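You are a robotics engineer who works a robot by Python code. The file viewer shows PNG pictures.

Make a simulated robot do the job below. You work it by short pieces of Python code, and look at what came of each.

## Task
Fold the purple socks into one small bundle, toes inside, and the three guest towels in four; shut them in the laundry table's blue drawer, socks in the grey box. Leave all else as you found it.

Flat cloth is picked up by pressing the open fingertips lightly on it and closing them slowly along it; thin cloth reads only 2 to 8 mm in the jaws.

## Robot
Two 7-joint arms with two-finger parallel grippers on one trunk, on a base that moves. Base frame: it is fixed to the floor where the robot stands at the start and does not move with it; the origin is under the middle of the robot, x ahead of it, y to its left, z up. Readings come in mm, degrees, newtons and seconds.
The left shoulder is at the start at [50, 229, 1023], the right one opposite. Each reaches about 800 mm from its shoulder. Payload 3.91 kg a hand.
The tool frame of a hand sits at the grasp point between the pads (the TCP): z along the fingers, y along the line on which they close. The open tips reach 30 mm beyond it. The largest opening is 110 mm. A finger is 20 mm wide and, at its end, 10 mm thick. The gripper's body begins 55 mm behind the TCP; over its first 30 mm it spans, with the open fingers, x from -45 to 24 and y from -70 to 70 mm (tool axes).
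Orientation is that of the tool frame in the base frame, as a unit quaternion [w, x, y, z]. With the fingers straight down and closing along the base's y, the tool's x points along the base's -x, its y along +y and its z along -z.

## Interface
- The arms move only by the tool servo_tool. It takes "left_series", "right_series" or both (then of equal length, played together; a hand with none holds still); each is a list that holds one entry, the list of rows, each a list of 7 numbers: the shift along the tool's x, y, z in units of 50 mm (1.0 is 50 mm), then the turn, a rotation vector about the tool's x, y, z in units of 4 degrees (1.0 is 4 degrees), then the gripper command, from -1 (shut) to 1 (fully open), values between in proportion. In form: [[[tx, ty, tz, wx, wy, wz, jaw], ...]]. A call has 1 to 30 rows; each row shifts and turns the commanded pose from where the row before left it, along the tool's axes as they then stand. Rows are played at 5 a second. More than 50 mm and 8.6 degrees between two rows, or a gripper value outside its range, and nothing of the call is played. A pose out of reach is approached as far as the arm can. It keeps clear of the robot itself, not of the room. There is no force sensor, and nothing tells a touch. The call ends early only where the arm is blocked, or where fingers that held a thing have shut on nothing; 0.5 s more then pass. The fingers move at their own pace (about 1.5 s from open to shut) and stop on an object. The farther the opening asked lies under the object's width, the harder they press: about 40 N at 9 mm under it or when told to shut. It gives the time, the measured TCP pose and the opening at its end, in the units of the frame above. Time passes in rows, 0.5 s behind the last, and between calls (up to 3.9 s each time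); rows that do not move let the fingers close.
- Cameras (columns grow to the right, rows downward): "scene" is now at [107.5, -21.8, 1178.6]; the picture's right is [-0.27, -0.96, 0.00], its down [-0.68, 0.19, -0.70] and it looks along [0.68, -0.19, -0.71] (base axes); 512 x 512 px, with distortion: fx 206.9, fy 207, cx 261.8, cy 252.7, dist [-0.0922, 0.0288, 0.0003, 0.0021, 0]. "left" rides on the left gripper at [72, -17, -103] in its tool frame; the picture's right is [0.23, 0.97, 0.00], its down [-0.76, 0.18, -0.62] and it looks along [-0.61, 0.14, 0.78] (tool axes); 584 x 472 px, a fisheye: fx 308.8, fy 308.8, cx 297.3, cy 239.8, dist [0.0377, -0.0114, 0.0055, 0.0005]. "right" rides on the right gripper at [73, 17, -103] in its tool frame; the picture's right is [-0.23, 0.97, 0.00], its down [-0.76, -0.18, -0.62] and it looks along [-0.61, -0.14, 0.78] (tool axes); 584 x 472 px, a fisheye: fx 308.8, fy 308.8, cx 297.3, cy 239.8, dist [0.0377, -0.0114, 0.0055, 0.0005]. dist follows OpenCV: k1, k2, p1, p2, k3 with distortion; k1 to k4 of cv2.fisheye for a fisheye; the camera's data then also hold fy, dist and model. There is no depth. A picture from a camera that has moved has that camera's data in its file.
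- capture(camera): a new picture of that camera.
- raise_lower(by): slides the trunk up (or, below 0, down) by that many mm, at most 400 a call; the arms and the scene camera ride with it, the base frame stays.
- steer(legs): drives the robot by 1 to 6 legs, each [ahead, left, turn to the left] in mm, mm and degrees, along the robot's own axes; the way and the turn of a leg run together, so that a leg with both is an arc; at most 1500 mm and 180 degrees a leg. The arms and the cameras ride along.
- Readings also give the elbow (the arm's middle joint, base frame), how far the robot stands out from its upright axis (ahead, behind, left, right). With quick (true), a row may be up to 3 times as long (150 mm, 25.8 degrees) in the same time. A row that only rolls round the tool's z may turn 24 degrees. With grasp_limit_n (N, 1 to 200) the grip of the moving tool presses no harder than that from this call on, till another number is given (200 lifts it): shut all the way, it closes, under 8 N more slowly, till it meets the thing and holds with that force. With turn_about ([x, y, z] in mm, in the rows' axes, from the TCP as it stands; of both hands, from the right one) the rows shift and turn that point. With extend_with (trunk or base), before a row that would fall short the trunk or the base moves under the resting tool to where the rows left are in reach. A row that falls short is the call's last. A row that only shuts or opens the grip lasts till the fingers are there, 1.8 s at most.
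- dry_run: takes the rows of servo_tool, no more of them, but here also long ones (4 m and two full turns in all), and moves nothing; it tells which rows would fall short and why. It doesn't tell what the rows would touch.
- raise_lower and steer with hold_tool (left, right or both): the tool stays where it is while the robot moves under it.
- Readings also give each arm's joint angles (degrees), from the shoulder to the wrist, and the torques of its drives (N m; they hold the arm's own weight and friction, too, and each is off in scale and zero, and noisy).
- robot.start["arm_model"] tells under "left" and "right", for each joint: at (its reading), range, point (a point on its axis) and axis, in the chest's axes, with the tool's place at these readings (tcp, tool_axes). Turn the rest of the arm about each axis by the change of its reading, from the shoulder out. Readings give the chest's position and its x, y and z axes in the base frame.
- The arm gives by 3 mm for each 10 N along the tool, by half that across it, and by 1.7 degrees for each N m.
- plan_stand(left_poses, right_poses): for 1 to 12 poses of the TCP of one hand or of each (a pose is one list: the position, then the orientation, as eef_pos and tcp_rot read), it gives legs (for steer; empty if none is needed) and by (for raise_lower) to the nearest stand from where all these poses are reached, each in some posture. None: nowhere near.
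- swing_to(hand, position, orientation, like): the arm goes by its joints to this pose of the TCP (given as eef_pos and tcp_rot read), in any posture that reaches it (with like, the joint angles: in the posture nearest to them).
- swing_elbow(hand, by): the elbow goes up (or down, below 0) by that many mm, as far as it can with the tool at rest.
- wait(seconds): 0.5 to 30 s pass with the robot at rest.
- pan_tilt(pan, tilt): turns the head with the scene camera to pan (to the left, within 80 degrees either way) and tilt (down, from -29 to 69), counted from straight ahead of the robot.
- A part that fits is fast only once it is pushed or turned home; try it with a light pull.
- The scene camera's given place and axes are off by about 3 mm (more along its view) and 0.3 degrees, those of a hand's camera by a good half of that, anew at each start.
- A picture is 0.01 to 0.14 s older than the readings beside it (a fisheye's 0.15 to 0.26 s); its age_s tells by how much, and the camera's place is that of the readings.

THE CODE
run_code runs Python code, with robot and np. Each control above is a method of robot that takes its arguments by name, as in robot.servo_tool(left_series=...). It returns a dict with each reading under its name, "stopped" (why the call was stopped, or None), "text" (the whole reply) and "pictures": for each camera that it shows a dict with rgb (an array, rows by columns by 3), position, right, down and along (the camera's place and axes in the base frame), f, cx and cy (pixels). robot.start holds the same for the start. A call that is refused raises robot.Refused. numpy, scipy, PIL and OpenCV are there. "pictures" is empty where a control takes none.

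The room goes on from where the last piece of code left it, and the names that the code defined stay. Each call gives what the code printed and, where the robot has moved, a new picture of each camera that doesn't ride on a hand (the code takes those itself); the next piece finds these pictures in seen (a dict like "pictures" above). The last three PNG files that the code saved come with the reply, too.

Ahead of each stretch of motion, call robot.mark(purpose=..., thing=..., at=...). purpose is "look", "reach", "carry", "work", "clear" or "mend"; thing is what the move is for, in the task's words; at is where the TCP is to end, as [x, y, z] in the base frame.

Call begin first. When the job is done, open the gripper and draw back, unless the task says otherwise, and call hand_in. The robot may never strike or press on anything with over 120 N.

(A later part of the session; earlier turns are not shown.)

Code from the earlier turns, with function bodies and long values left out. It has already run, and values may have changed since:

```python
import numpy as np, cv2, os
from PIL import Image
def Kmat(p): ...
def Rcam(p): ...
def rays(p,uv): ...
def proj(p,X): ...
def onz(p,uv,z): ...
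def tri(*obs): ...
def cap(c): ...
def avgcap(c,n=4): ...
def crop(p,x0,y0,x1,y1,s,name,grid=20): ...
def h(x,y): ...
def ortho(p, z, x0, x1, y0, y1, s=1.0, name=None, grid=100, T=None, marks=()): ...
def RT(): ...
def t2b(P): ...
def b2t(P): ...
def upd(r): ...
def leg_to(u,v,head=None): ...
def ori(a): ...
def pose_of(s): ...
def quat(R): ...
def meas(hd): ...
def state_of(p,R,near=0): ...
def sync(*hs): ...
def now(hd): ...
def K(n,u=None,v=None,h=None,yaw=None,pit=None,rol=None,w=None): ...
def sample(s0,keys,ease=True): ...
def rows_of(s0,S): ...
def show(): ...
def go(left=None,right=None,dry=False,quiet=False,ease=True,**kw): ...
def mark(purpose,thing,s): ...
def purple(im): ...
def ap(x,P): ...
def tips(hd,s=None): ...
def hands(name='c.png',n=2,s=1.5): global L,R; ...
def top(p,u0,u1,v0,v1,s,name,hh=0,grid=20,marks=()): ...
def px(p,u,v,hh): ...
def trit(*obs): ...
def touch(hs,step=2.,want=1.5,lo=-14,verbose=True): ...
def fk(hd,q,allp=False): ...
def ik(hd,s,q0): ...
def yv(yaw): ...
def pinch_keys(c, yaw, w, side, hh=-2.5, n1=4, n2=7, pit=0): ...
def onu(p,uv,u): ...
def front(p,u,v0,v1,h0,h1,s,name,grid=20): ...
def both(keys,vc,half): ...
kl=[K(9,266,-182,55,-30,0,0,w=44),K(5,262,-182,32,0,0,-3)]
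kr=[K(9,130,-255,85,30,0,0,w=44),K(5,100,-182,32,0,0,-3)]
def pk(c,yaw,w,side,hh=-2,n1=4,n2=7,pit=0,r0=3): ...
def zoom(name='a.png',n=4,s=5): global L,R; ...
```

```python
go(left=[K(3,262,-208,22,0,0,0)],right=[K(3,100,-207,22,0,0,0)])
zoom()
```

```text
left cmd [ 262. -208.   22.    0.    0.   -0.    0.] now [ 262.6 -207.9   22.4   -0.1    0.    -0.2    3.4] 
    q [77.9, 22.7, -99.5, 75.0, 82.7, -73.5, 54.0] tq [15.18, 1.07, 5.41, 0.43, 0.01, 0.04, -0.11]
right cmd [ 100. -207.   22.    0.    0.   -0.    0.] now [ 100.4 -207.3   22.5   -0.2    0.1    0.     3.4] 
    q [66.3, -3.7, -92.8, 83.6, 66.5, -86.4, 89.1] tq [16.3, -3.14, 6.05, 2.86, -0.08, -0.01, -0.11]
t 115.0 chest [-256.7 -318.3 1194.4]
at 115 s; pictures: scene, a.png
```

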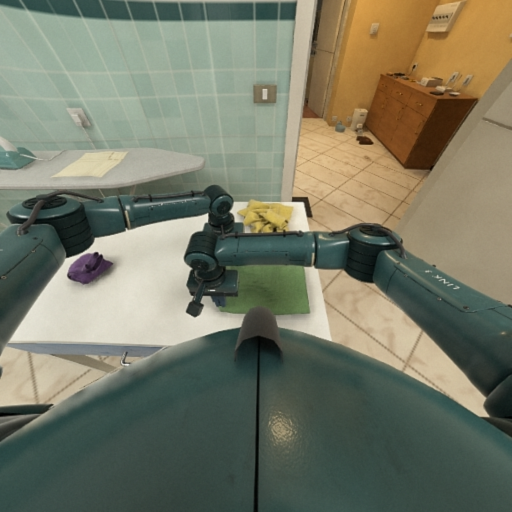

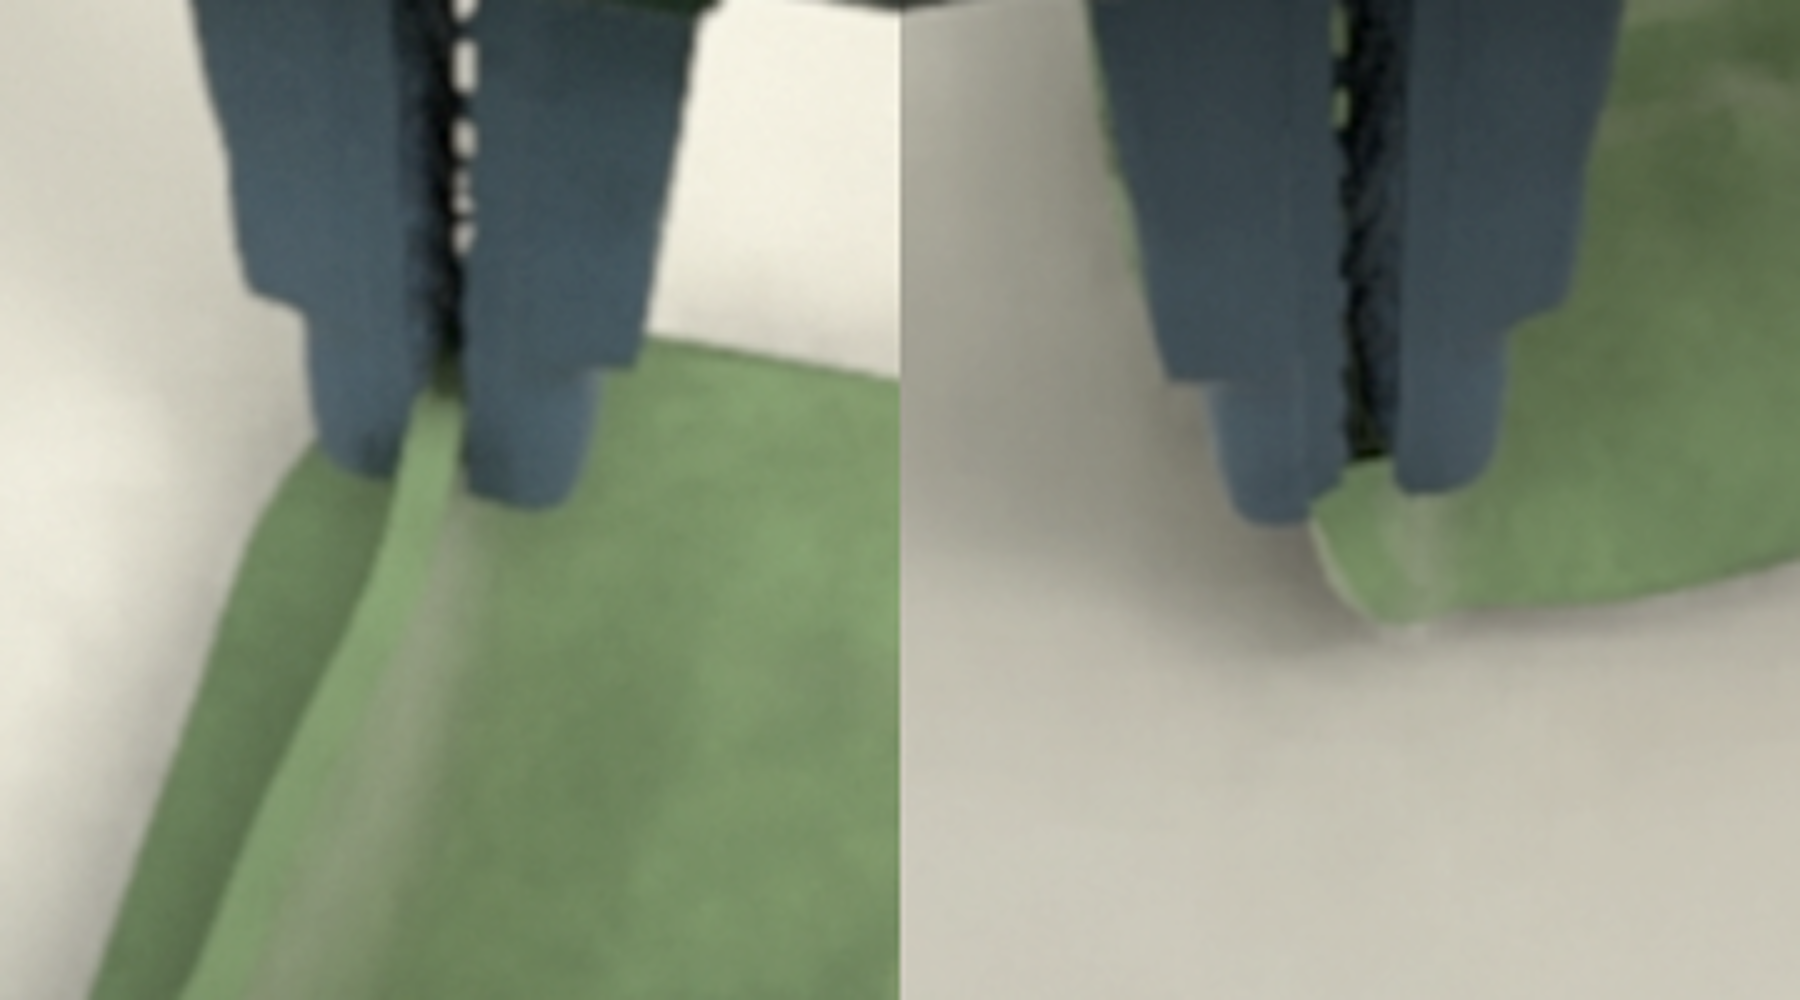

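```python
go(left=[K(4,262,-250,72,0,3,0)],right=[K(4,99,-250,72,0,3,0)])
hands(); S=avgcap('scene',2); crop(S,150,170,350,340,5,'a.png')
```

```text
left cmd [ 262. -250.   72.    0.    3.    0.    0.] now [ 262.5 -250.    71.9    0.     3.    -0.1    3.4] 
    q [83.3, 19.2, -98.8, 78.9, 83.1, -76.5, 61.0] tq [14.9, 0.06, 5.58, 0.05, -0.1, 0.14, -0.09]
right cmd [  99. -250.   72.    0.    3.    0.    0.] now [  98.7 -249.8   72.2   -0.3    2.9    0.1    3.4] 
    q [71.5, 4.6, -90.5, 98.3, 68.5, -90.8, 94.1] tq [16.6, -2.6, 5.93, 1.75, -0.09, -0.09, -0.13]
t 116.4 chest [-256.8 -318.4 1193.4]
at 117 s; pictures: scene, c.png, a.png
```

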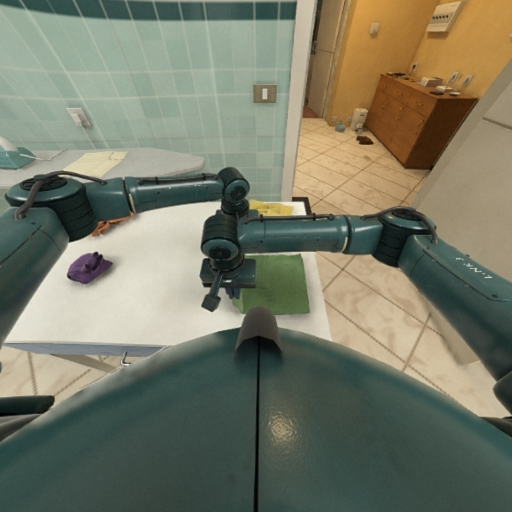

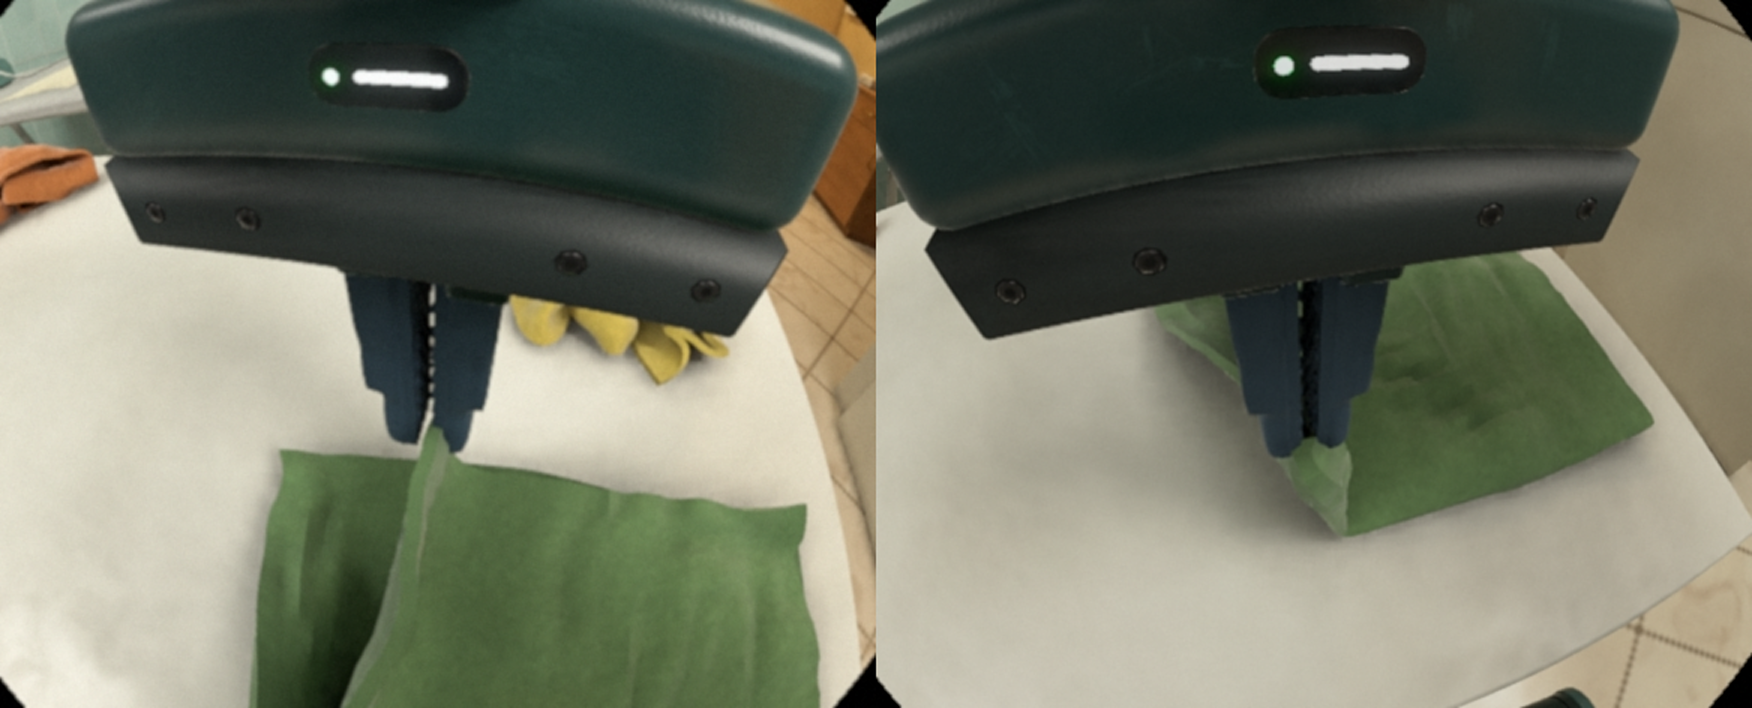

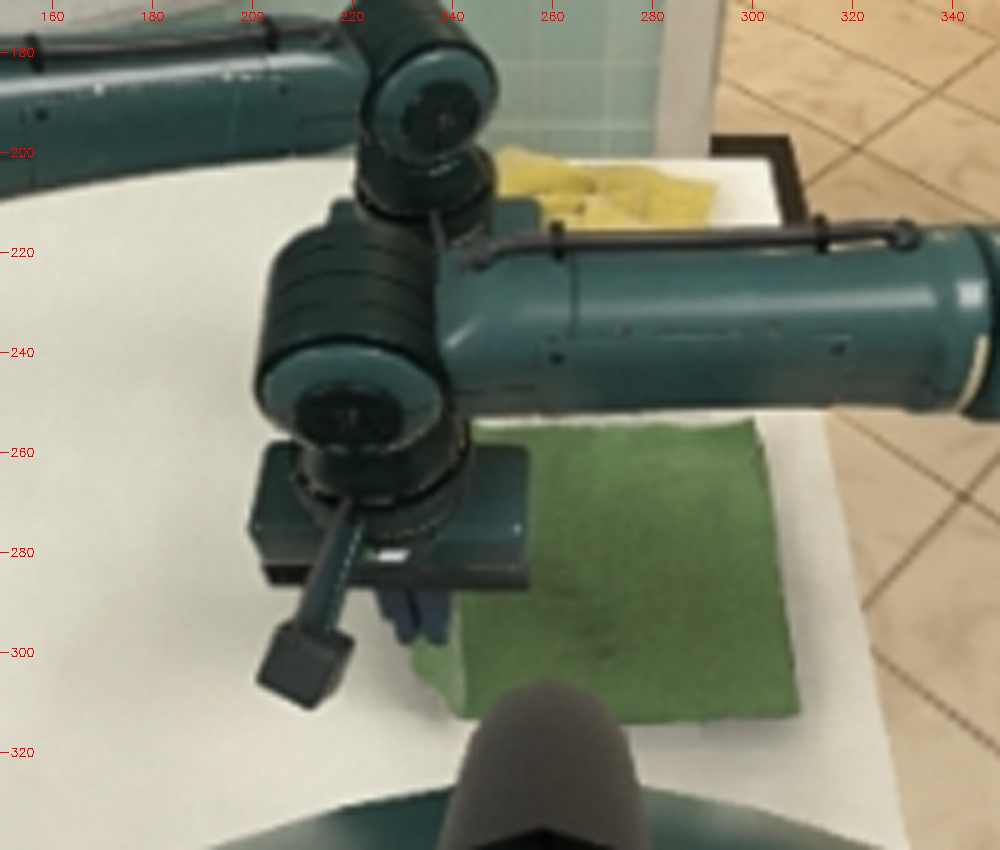

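```python
mark('mend','green guest towel',[262,-188,10,0])
kl=[K(5,262,-203,12,0,0,0),K(4,262,-186,13,w=40),K(2,262,-187,14,0,0,-6,w=52)]
kr=[K(5,100,-202,8,0,0,0),K(6)]
go(left=kl,right=kr)
hands(); top(L,180,330,-280,-100,4,'a.png',4,marks=[b2t(x) for t in tips('left') for x in t])
```

```text
left cmd [ 262. -187.   14.    0.    0.   -6.   52.] now [ 262.3 -186.8   13.8    0.1    0.1   -5.8   51.8] 
    q [75.5, 28.7, -97.1, 77.1, 84.2, -69.1, 49.1] tq [15.81, 0.44, 5.81, 0.8, 0.07, 0.01, -0.03]
right cmd [ 100. -202.    8.    0.    0.    0.    0.] now [  99.8 -202.1    8.4   -0.1    0.4   -0.1    3.4] 
    q [65.2, -5.0, -93.9, 81.2, 65.4, -85.0, 88.5] tq [16.67, -3.87, 5.63, 2.55, -0.05, -0.07, -0.13]
t 119.2 chest [-256.9 -318.5 1193.4]
at 119 s; pictures: scene, c.png, a.png
```

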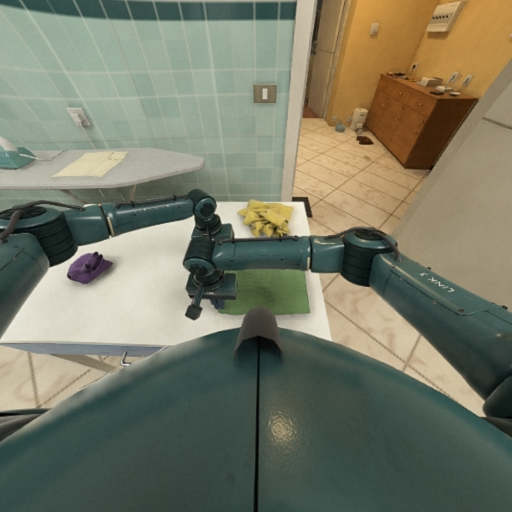

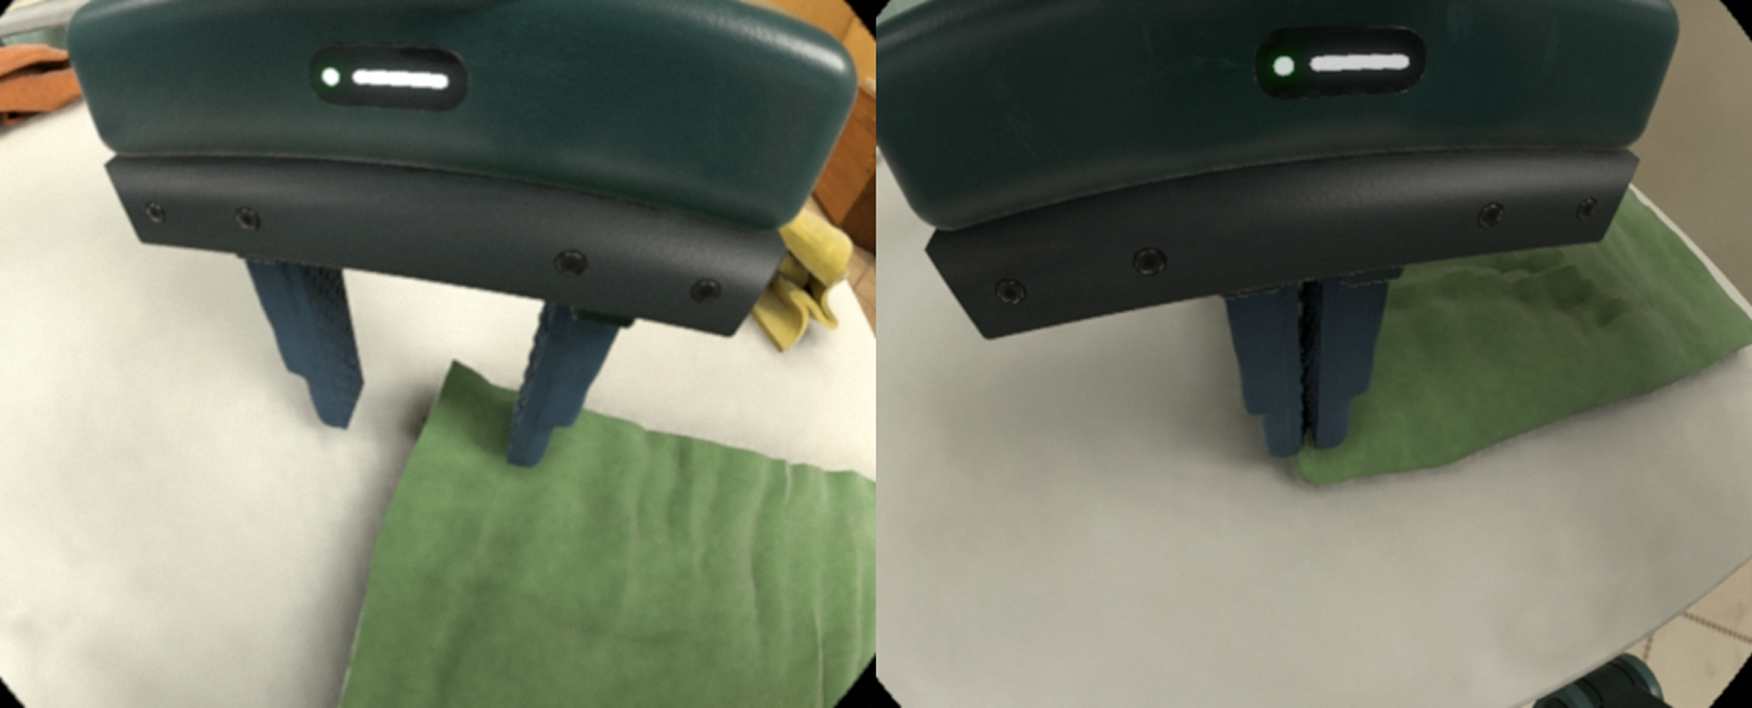

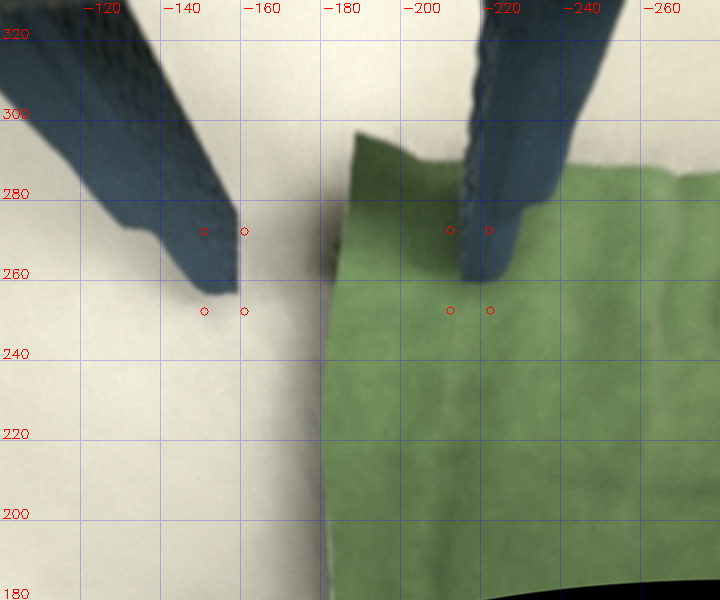

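```python
kl=[K(3,262,-195,1,0,0,-6,w=48),K(8,262,-217,-1,0,0,-12,w=0),K(2)]
go(left=kl,ease=False)
zoom()
```

```text
left cmd [ 262. -217.   -1.    0.    0.  -12.    0.] now [ 263.6 -216.8    5.8   -0.2    0.5  -12.3    5. ] 
    q [73.0, 27.3, -95.5, 75.0, 86.9, -64.0, 46.6] tq [8.4, 1.05, 1.09, 0.42, -0.23, 0.06, -0.06]
right cmd [ 100. -202.    8.    0.    0.    0.    0.] now [  99.  -202.3    8.2   -0.1   -0.1   -0.2    3.4] 
    q [65.6, -5.1, -94.5, 80.7, 66.4, -84.4, 88.4] tq [16.83, -3.76, 5.61, 2.75, -0.01, -0.11, -0.11]
t 121.8 chest [-257.8 -318.5 1194.3]
at 122 s; pictures: scene, a.png
```

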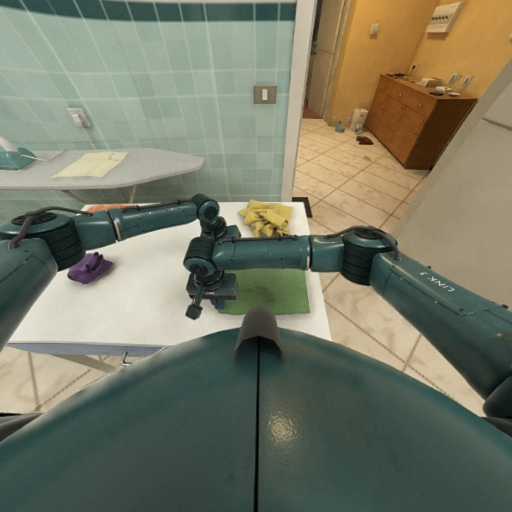

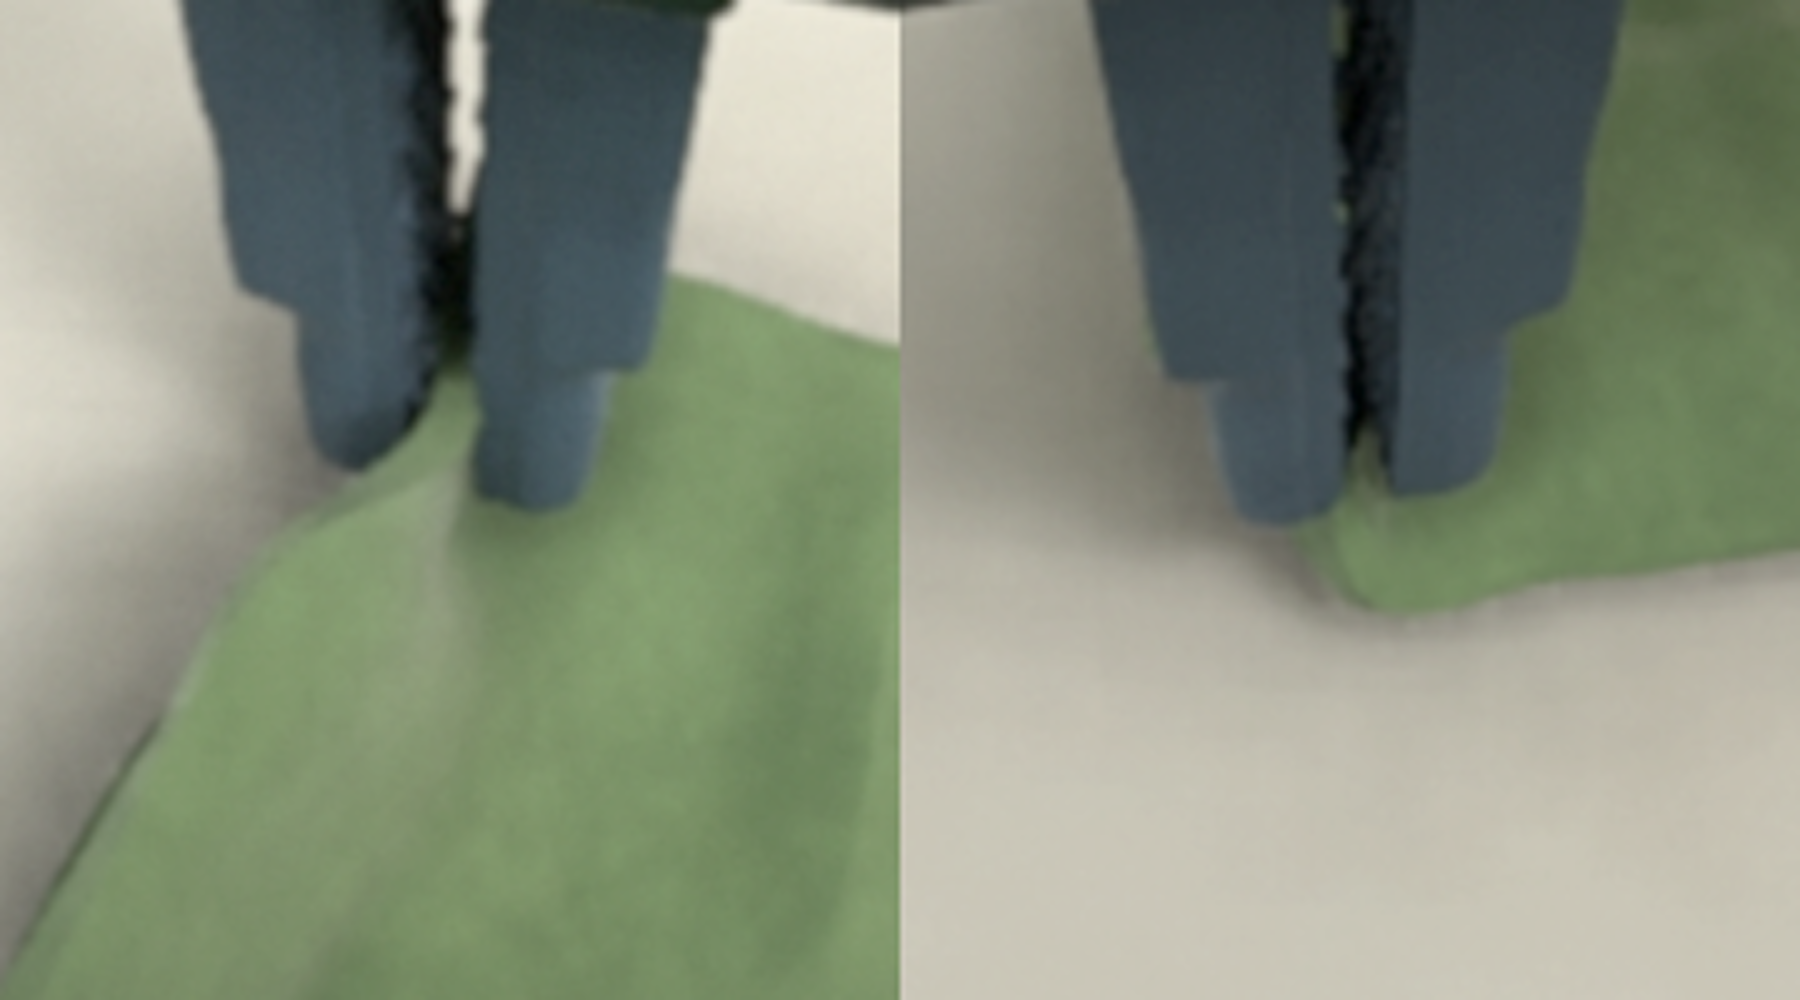

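```python
kl=[K(5,262,-266,76,0,3,-3),K(4,262,-342,92,0,9,4),K(4,261,-400,42,0,13,11)]
kr=[K(5,99,-260,84,0,3,0),K(4,97,-348,102,0,9,4),K(4,95,-414,42,0,13,11)]
r=go(left=kl,right=kr,dry=True)
if 'every row' in r['text']:
    mark('work','green guest towel',[95,-425,20,0,13,11])
    go(left=kl,right=kr)
    hands(); top(L,150,330,-500,-260,3.5,'a.png',6,marks=[b2t(x) for t in tips('left') for x in t]); top(R,20,200,-500,-260,3.5,'b.png',6,marks=[b2t(x) for t in tips('right') for x in t])
```

```text
left rows 13 max step 24.1 mm 2.4 deg
right rows 13 max step 28.0 mm 2.4 deg
every row is in reach
left cmd [ 261. -400.   42.    0.   13.   11.    0.] now [ 261.3 -399.8   41.9   -0.1   13.1   10.8    4.3] 
    q [80.0, -14.3, -105.5, 52.0, 73.8, -79.5, 72.3] tq [15.39, -0.2, 4.23, 0.1, -0.33, -0.04, -0.05]
right cmd [  95. -414.   42.    0.   13.   11.    0.] now [  95.  -414.6   42.6   -0.2   13.    11.     3.1] 
    q [64.9, 45.1, -94.2, 128.3, 49.9, -72.3, 87.0] tq [13.66, 0.67, 4.78, 2.81, -0.27, 0.04, -0.07]
t 124.9 chest [-256.7 -318.3 1192.4]
at 125 s; pictures: scene, c.png, a.png, b.png
```

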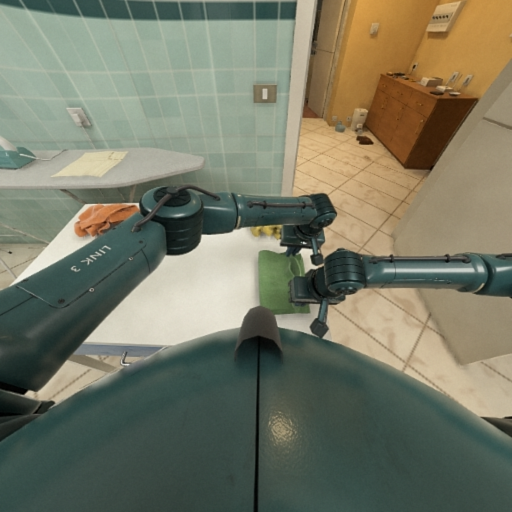

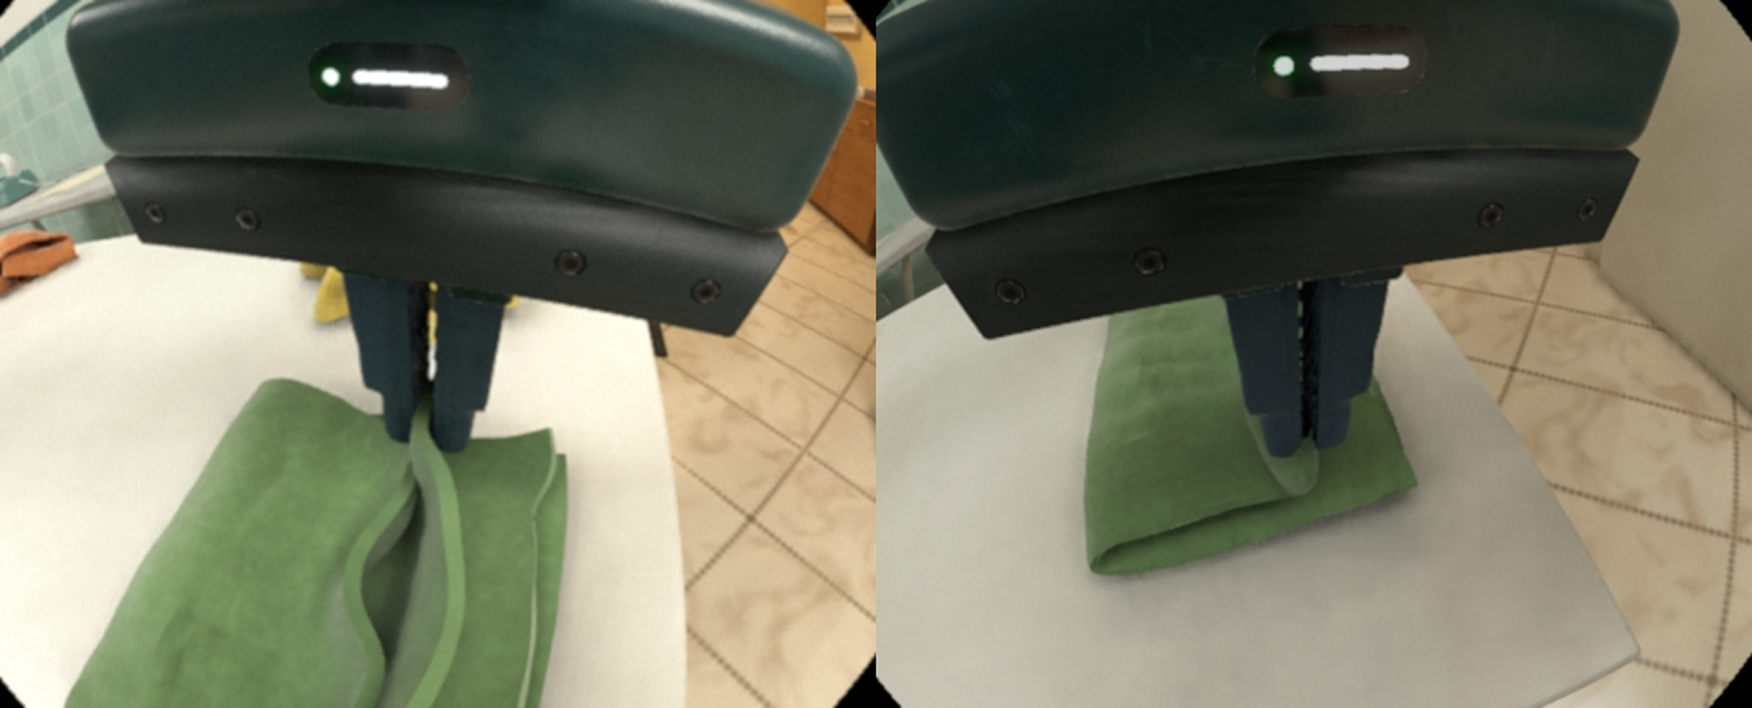

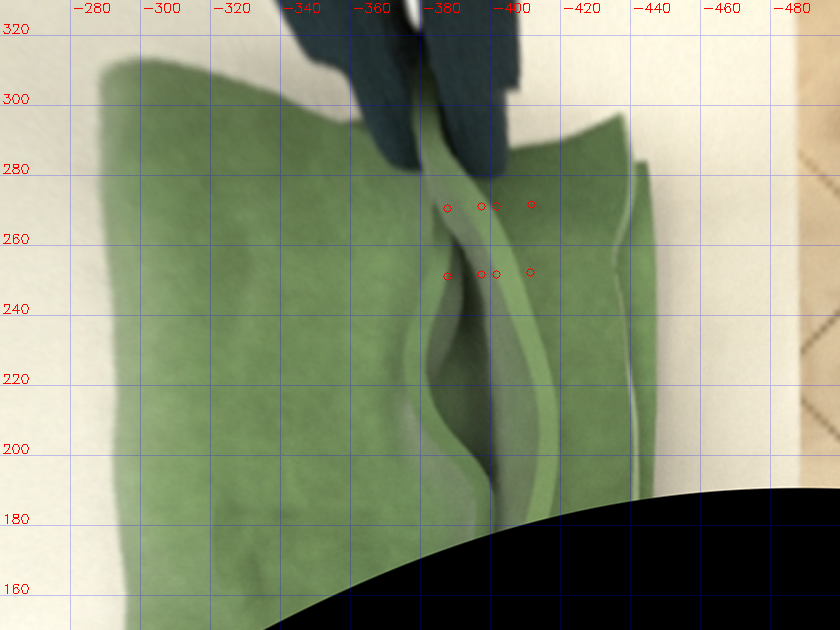

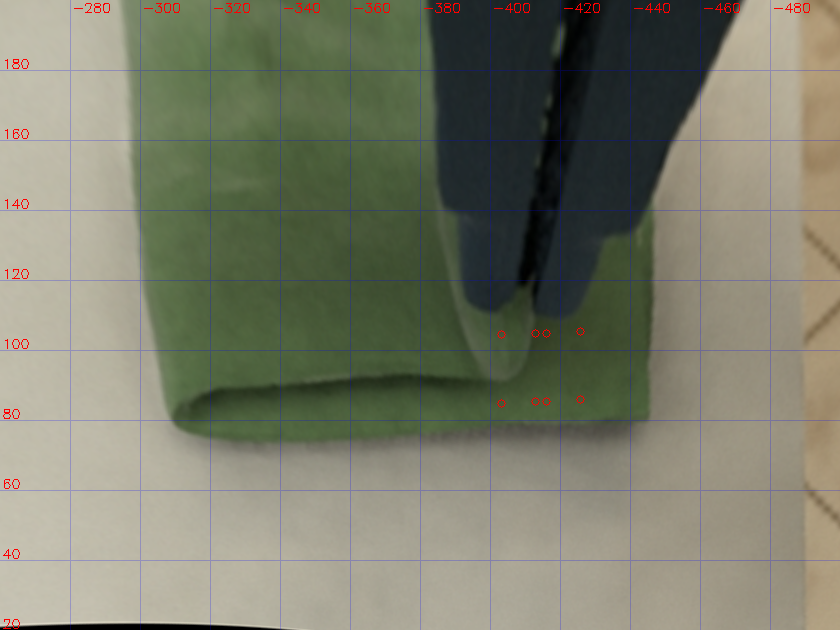

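```python
kl=[K(3,260,-413,18,0,13,11),K(4,260,-428,21,0,13,5,w=32)]
kr=[K(3,96,-426,17,0,13,11),K(4,96,-441,20,0,13,5,w=32)]
r=go(left=kl,right=kr,dry=True)
if 'every row' in r['text']:
    go(left=kl,right=kr)
    hands()
```

```text
left rows 7 max step 11.7 mm 2.0 deg
right rows 7 max step 12.0 mm 2.0 deg
every row is in reach
left cmd [ 260. -428.   21.    0.   13.    5.   32.] now [ 260.4 -427.7   21.1    0.2   13.     5.2   32.5] 
    q [76.5, -16.1, -104.1, 48.1, 72.4, -73.7, 70.9] tq [14.04, -1.12, 4.25, 0.12, -0.24, 0.09, -0.02]
right cmd [  96. -441.   20.    0.   13.    5.   32.] now [  95.3 -441.4   20.2    0.1   13.1    4.8   31.9] 
    q [63.5, 45.4, -96.3, 126.6, 46.9, -75.7, 86.7] tq [13.85, 0.85, 4.72, 2.83, -0.15, -0.14, -0.13]
t 126.7 chest [-256.7 -318.3 1192.4]
at 127 s; pictures: scene, c.png
```

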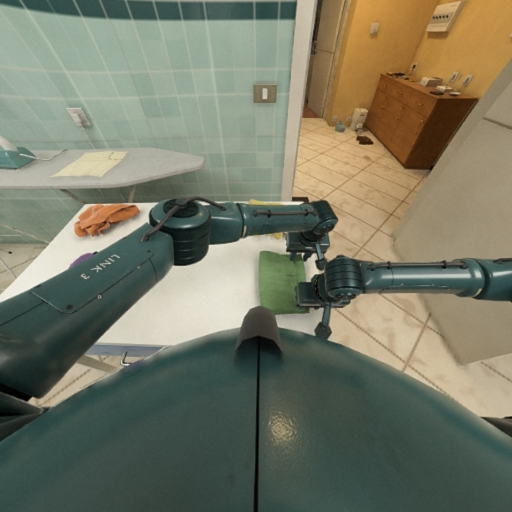

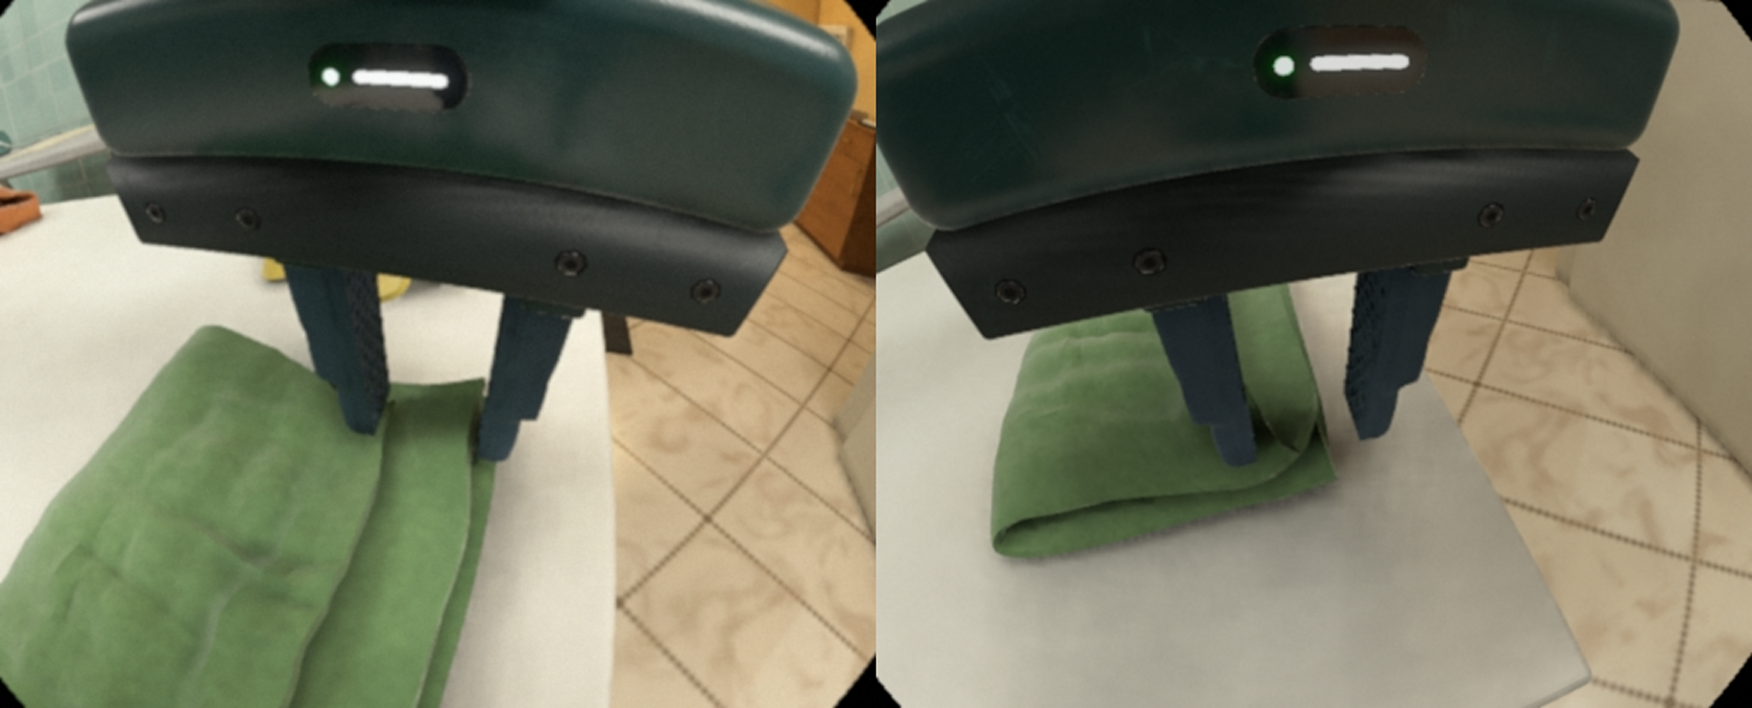

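```python
mark('clear','green guest towel',[150,-450,140,0,13,0])
kl=[K(3,262,-436,50,0,13,3),K(6,300,-290,170,0,13,0,w=42)]
kr=[K(3,98,-450,50,0,13,3),K(6,170,-470,170,0,13,0,w=42)]
r=go(left=kl,right=kr,dry=True)
if 'every row' in r['text']:
    go(left=kl,right=kr)
    hands(); S=avgcap('scene',3); top(R,40,330,-520,-260,3.5,'a.png',10); top(L,320,620,-500,-160,3.5,'b.png',20)
```

```text
left rows 9 max step 42.5 mm 0.8 deg
right rows 9 max step 29.5 mm 0.8 deg
every row is in reach
left cmd [ 300. -290.  170.    0.   13.    0.   42.] now [ 300.2 -290.1  169.9    0.2   13.1    0.1   42.5] 
    q [93.0, 13.9, -96.1, 77.6, 82.1, -79.7, 64.9] tq [16.03, 0.66, 5.87, -0.6, -0.23, 0.05, -0.07]
right cmd [ 170. -470.  170.    0.   13.    0.   42.] now [ 169.8 -470.3  170.    -0.    12.8   -0.    41.9] 
    q [83.6, 45.7, -84.4, 120.8, 74.3, -90.0, 74.7] tq [15.93, -0.15, 5.81, 0.49, -0.27, -0.04, -0.06]
t 129.0 chest [-256.8 -318.6 1192.6]
at 129 s; pictures: scene, c.png, a.png, b.png
```

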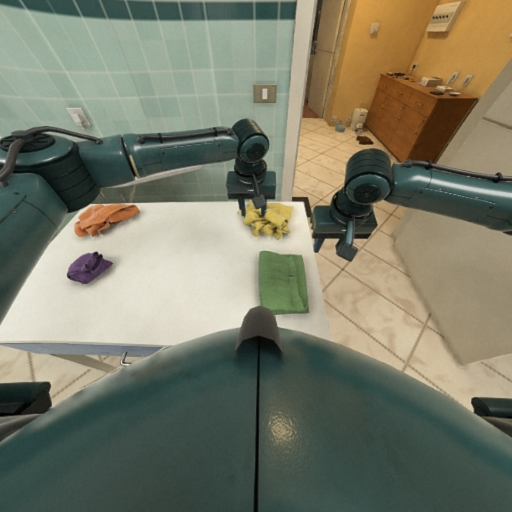

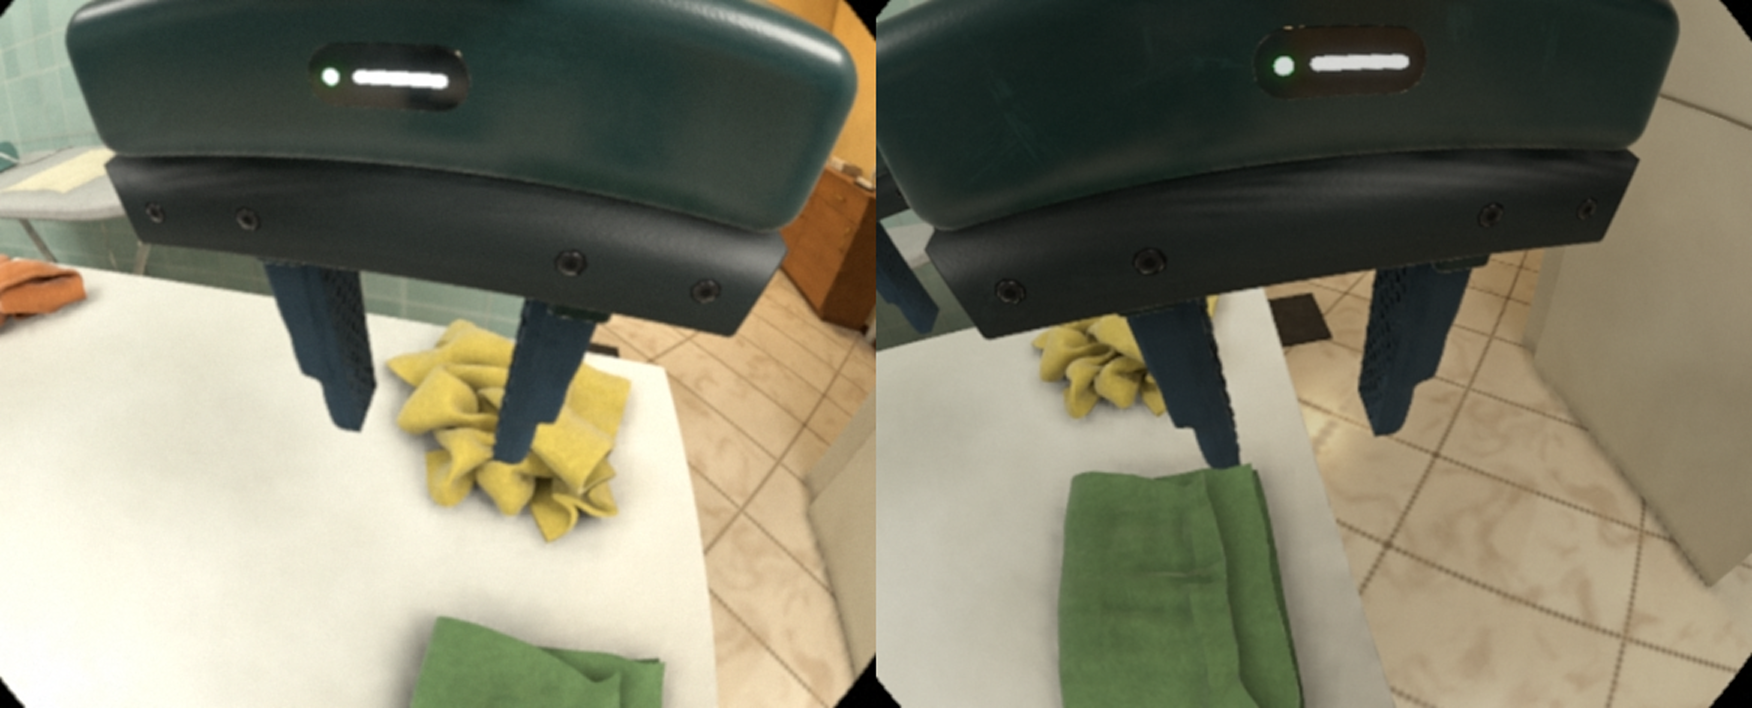

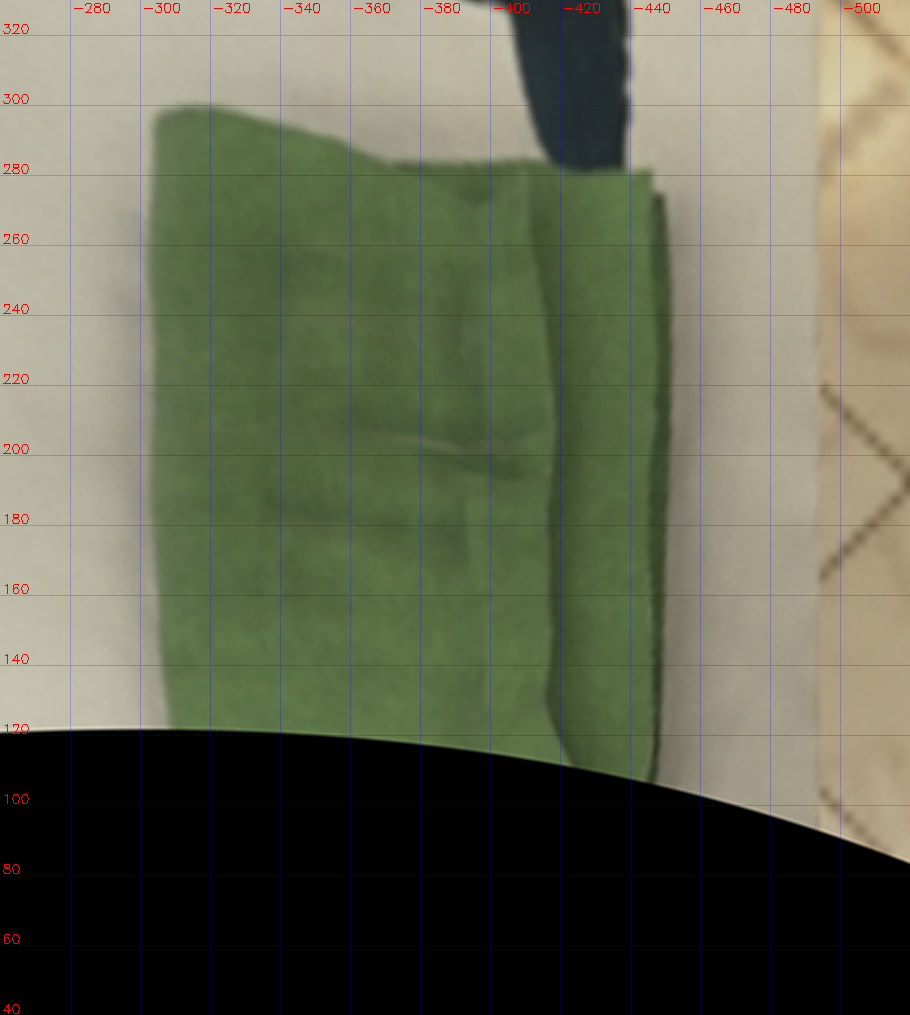

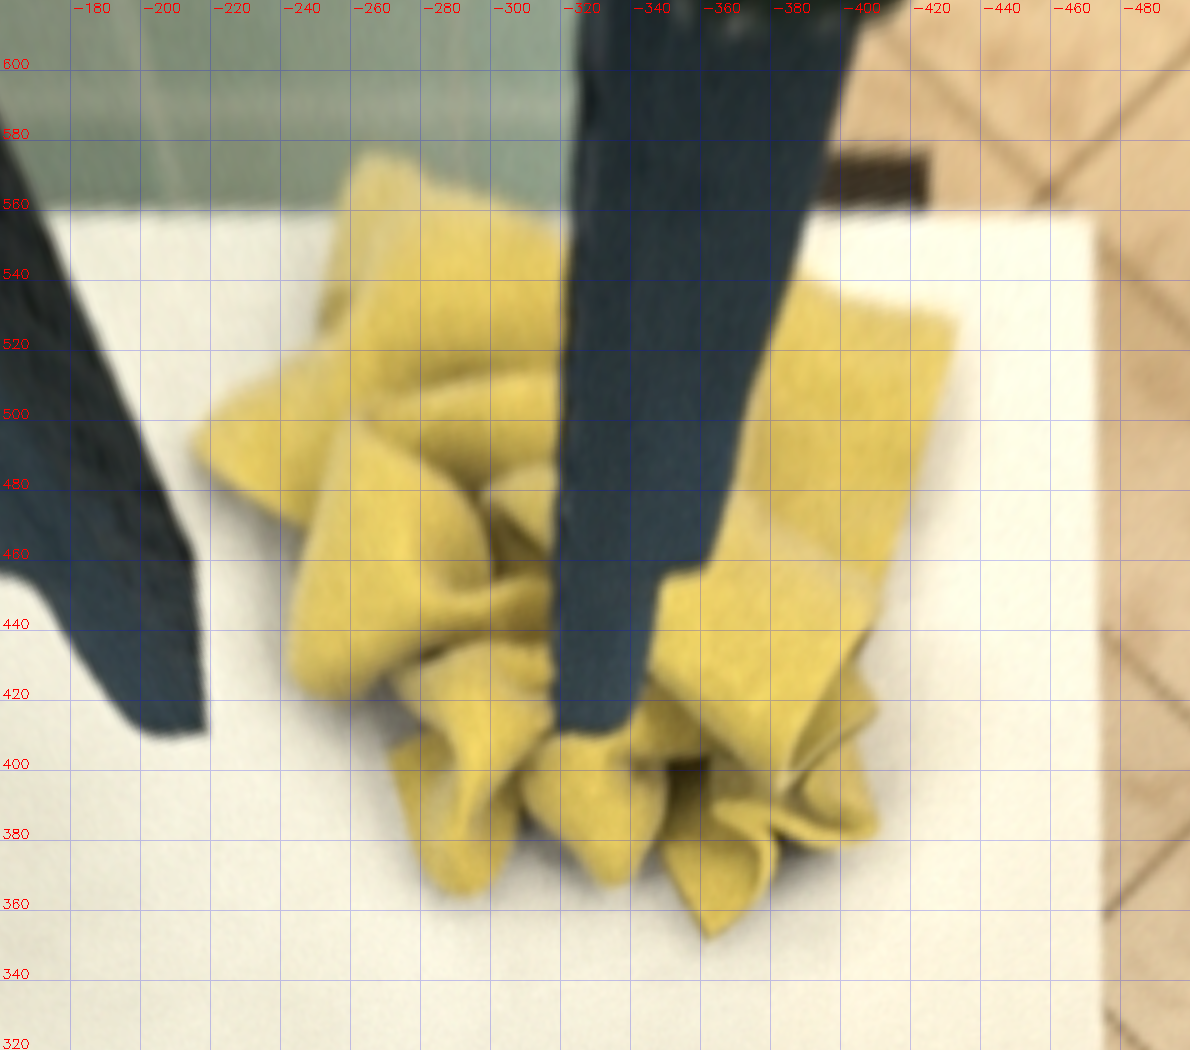

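```python
mark('reach','yellow guest towel',[365,-372,0,0,18,0])
kl=[K(6,350,-366,70,0,18,0,w=50)]
r=go(left=kl,dry=True)
if 'every row' in r['text']:
    Lp=L
    go(left=kl)
    hands(n=3); top(L,320,520,-470,-240,5,'a.png',10,marks=[b2t(x) for t in tips('left') for x in t])
    def raw(p,u,v,hh,rad=70,s=6):
        c=px(p,u,v,hh); im=p['rgb']
        M=np.array([[-s,0,s*(rad+c[0])],[0,-s,s*(rad+c[1])]]) if p['model']=='fisheye' else np.array([[s,0,s*(rad-c[0])],[0,s,s*(rad-c[1])]])
        return cv2.warpAffine(im,M,(2*rad*s,2*rad*s),flags=cv2.INTER_CUBIC)
    Image.fromarray(np.hstack([raw(Lp,400,-370,15,60,7),raw(R,400,-370,15,60,7)])).save('b.png')
```

```text
left rows 6 max step 28.1 mm 1.0 deg
every row is in reach
left cmd [ 350. -366.   70.    0.   18.    0.   50.] now [ 350.7 -366.1   69.5    0.1   17.7    0.3   48.4] 
    q [81.0, -6.5, -99.1, 46.6, 73.5, -68.2, 58.3] tq [16.64, 0.2, 3.96, 0.05, -0.35, 0.29, -0.04]
right cmd [ 170. -470.  170.    0.   13.    0.   42.] now [ 169.6 -469.9  170.1   -0.    12.9   -0.2   41.9] 
    q [83.6, 45.7, -84.4, 120.9, 74.2, -90.0, 74.9] tq [15.66, 0.82, 5.98, 0.13, -0.21, -0.04, -0.11]
t 130.6 chest [-256.7 -318.5 1192.6]
at 131 s; pictures: scene, c.png, a.png, b.png
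```

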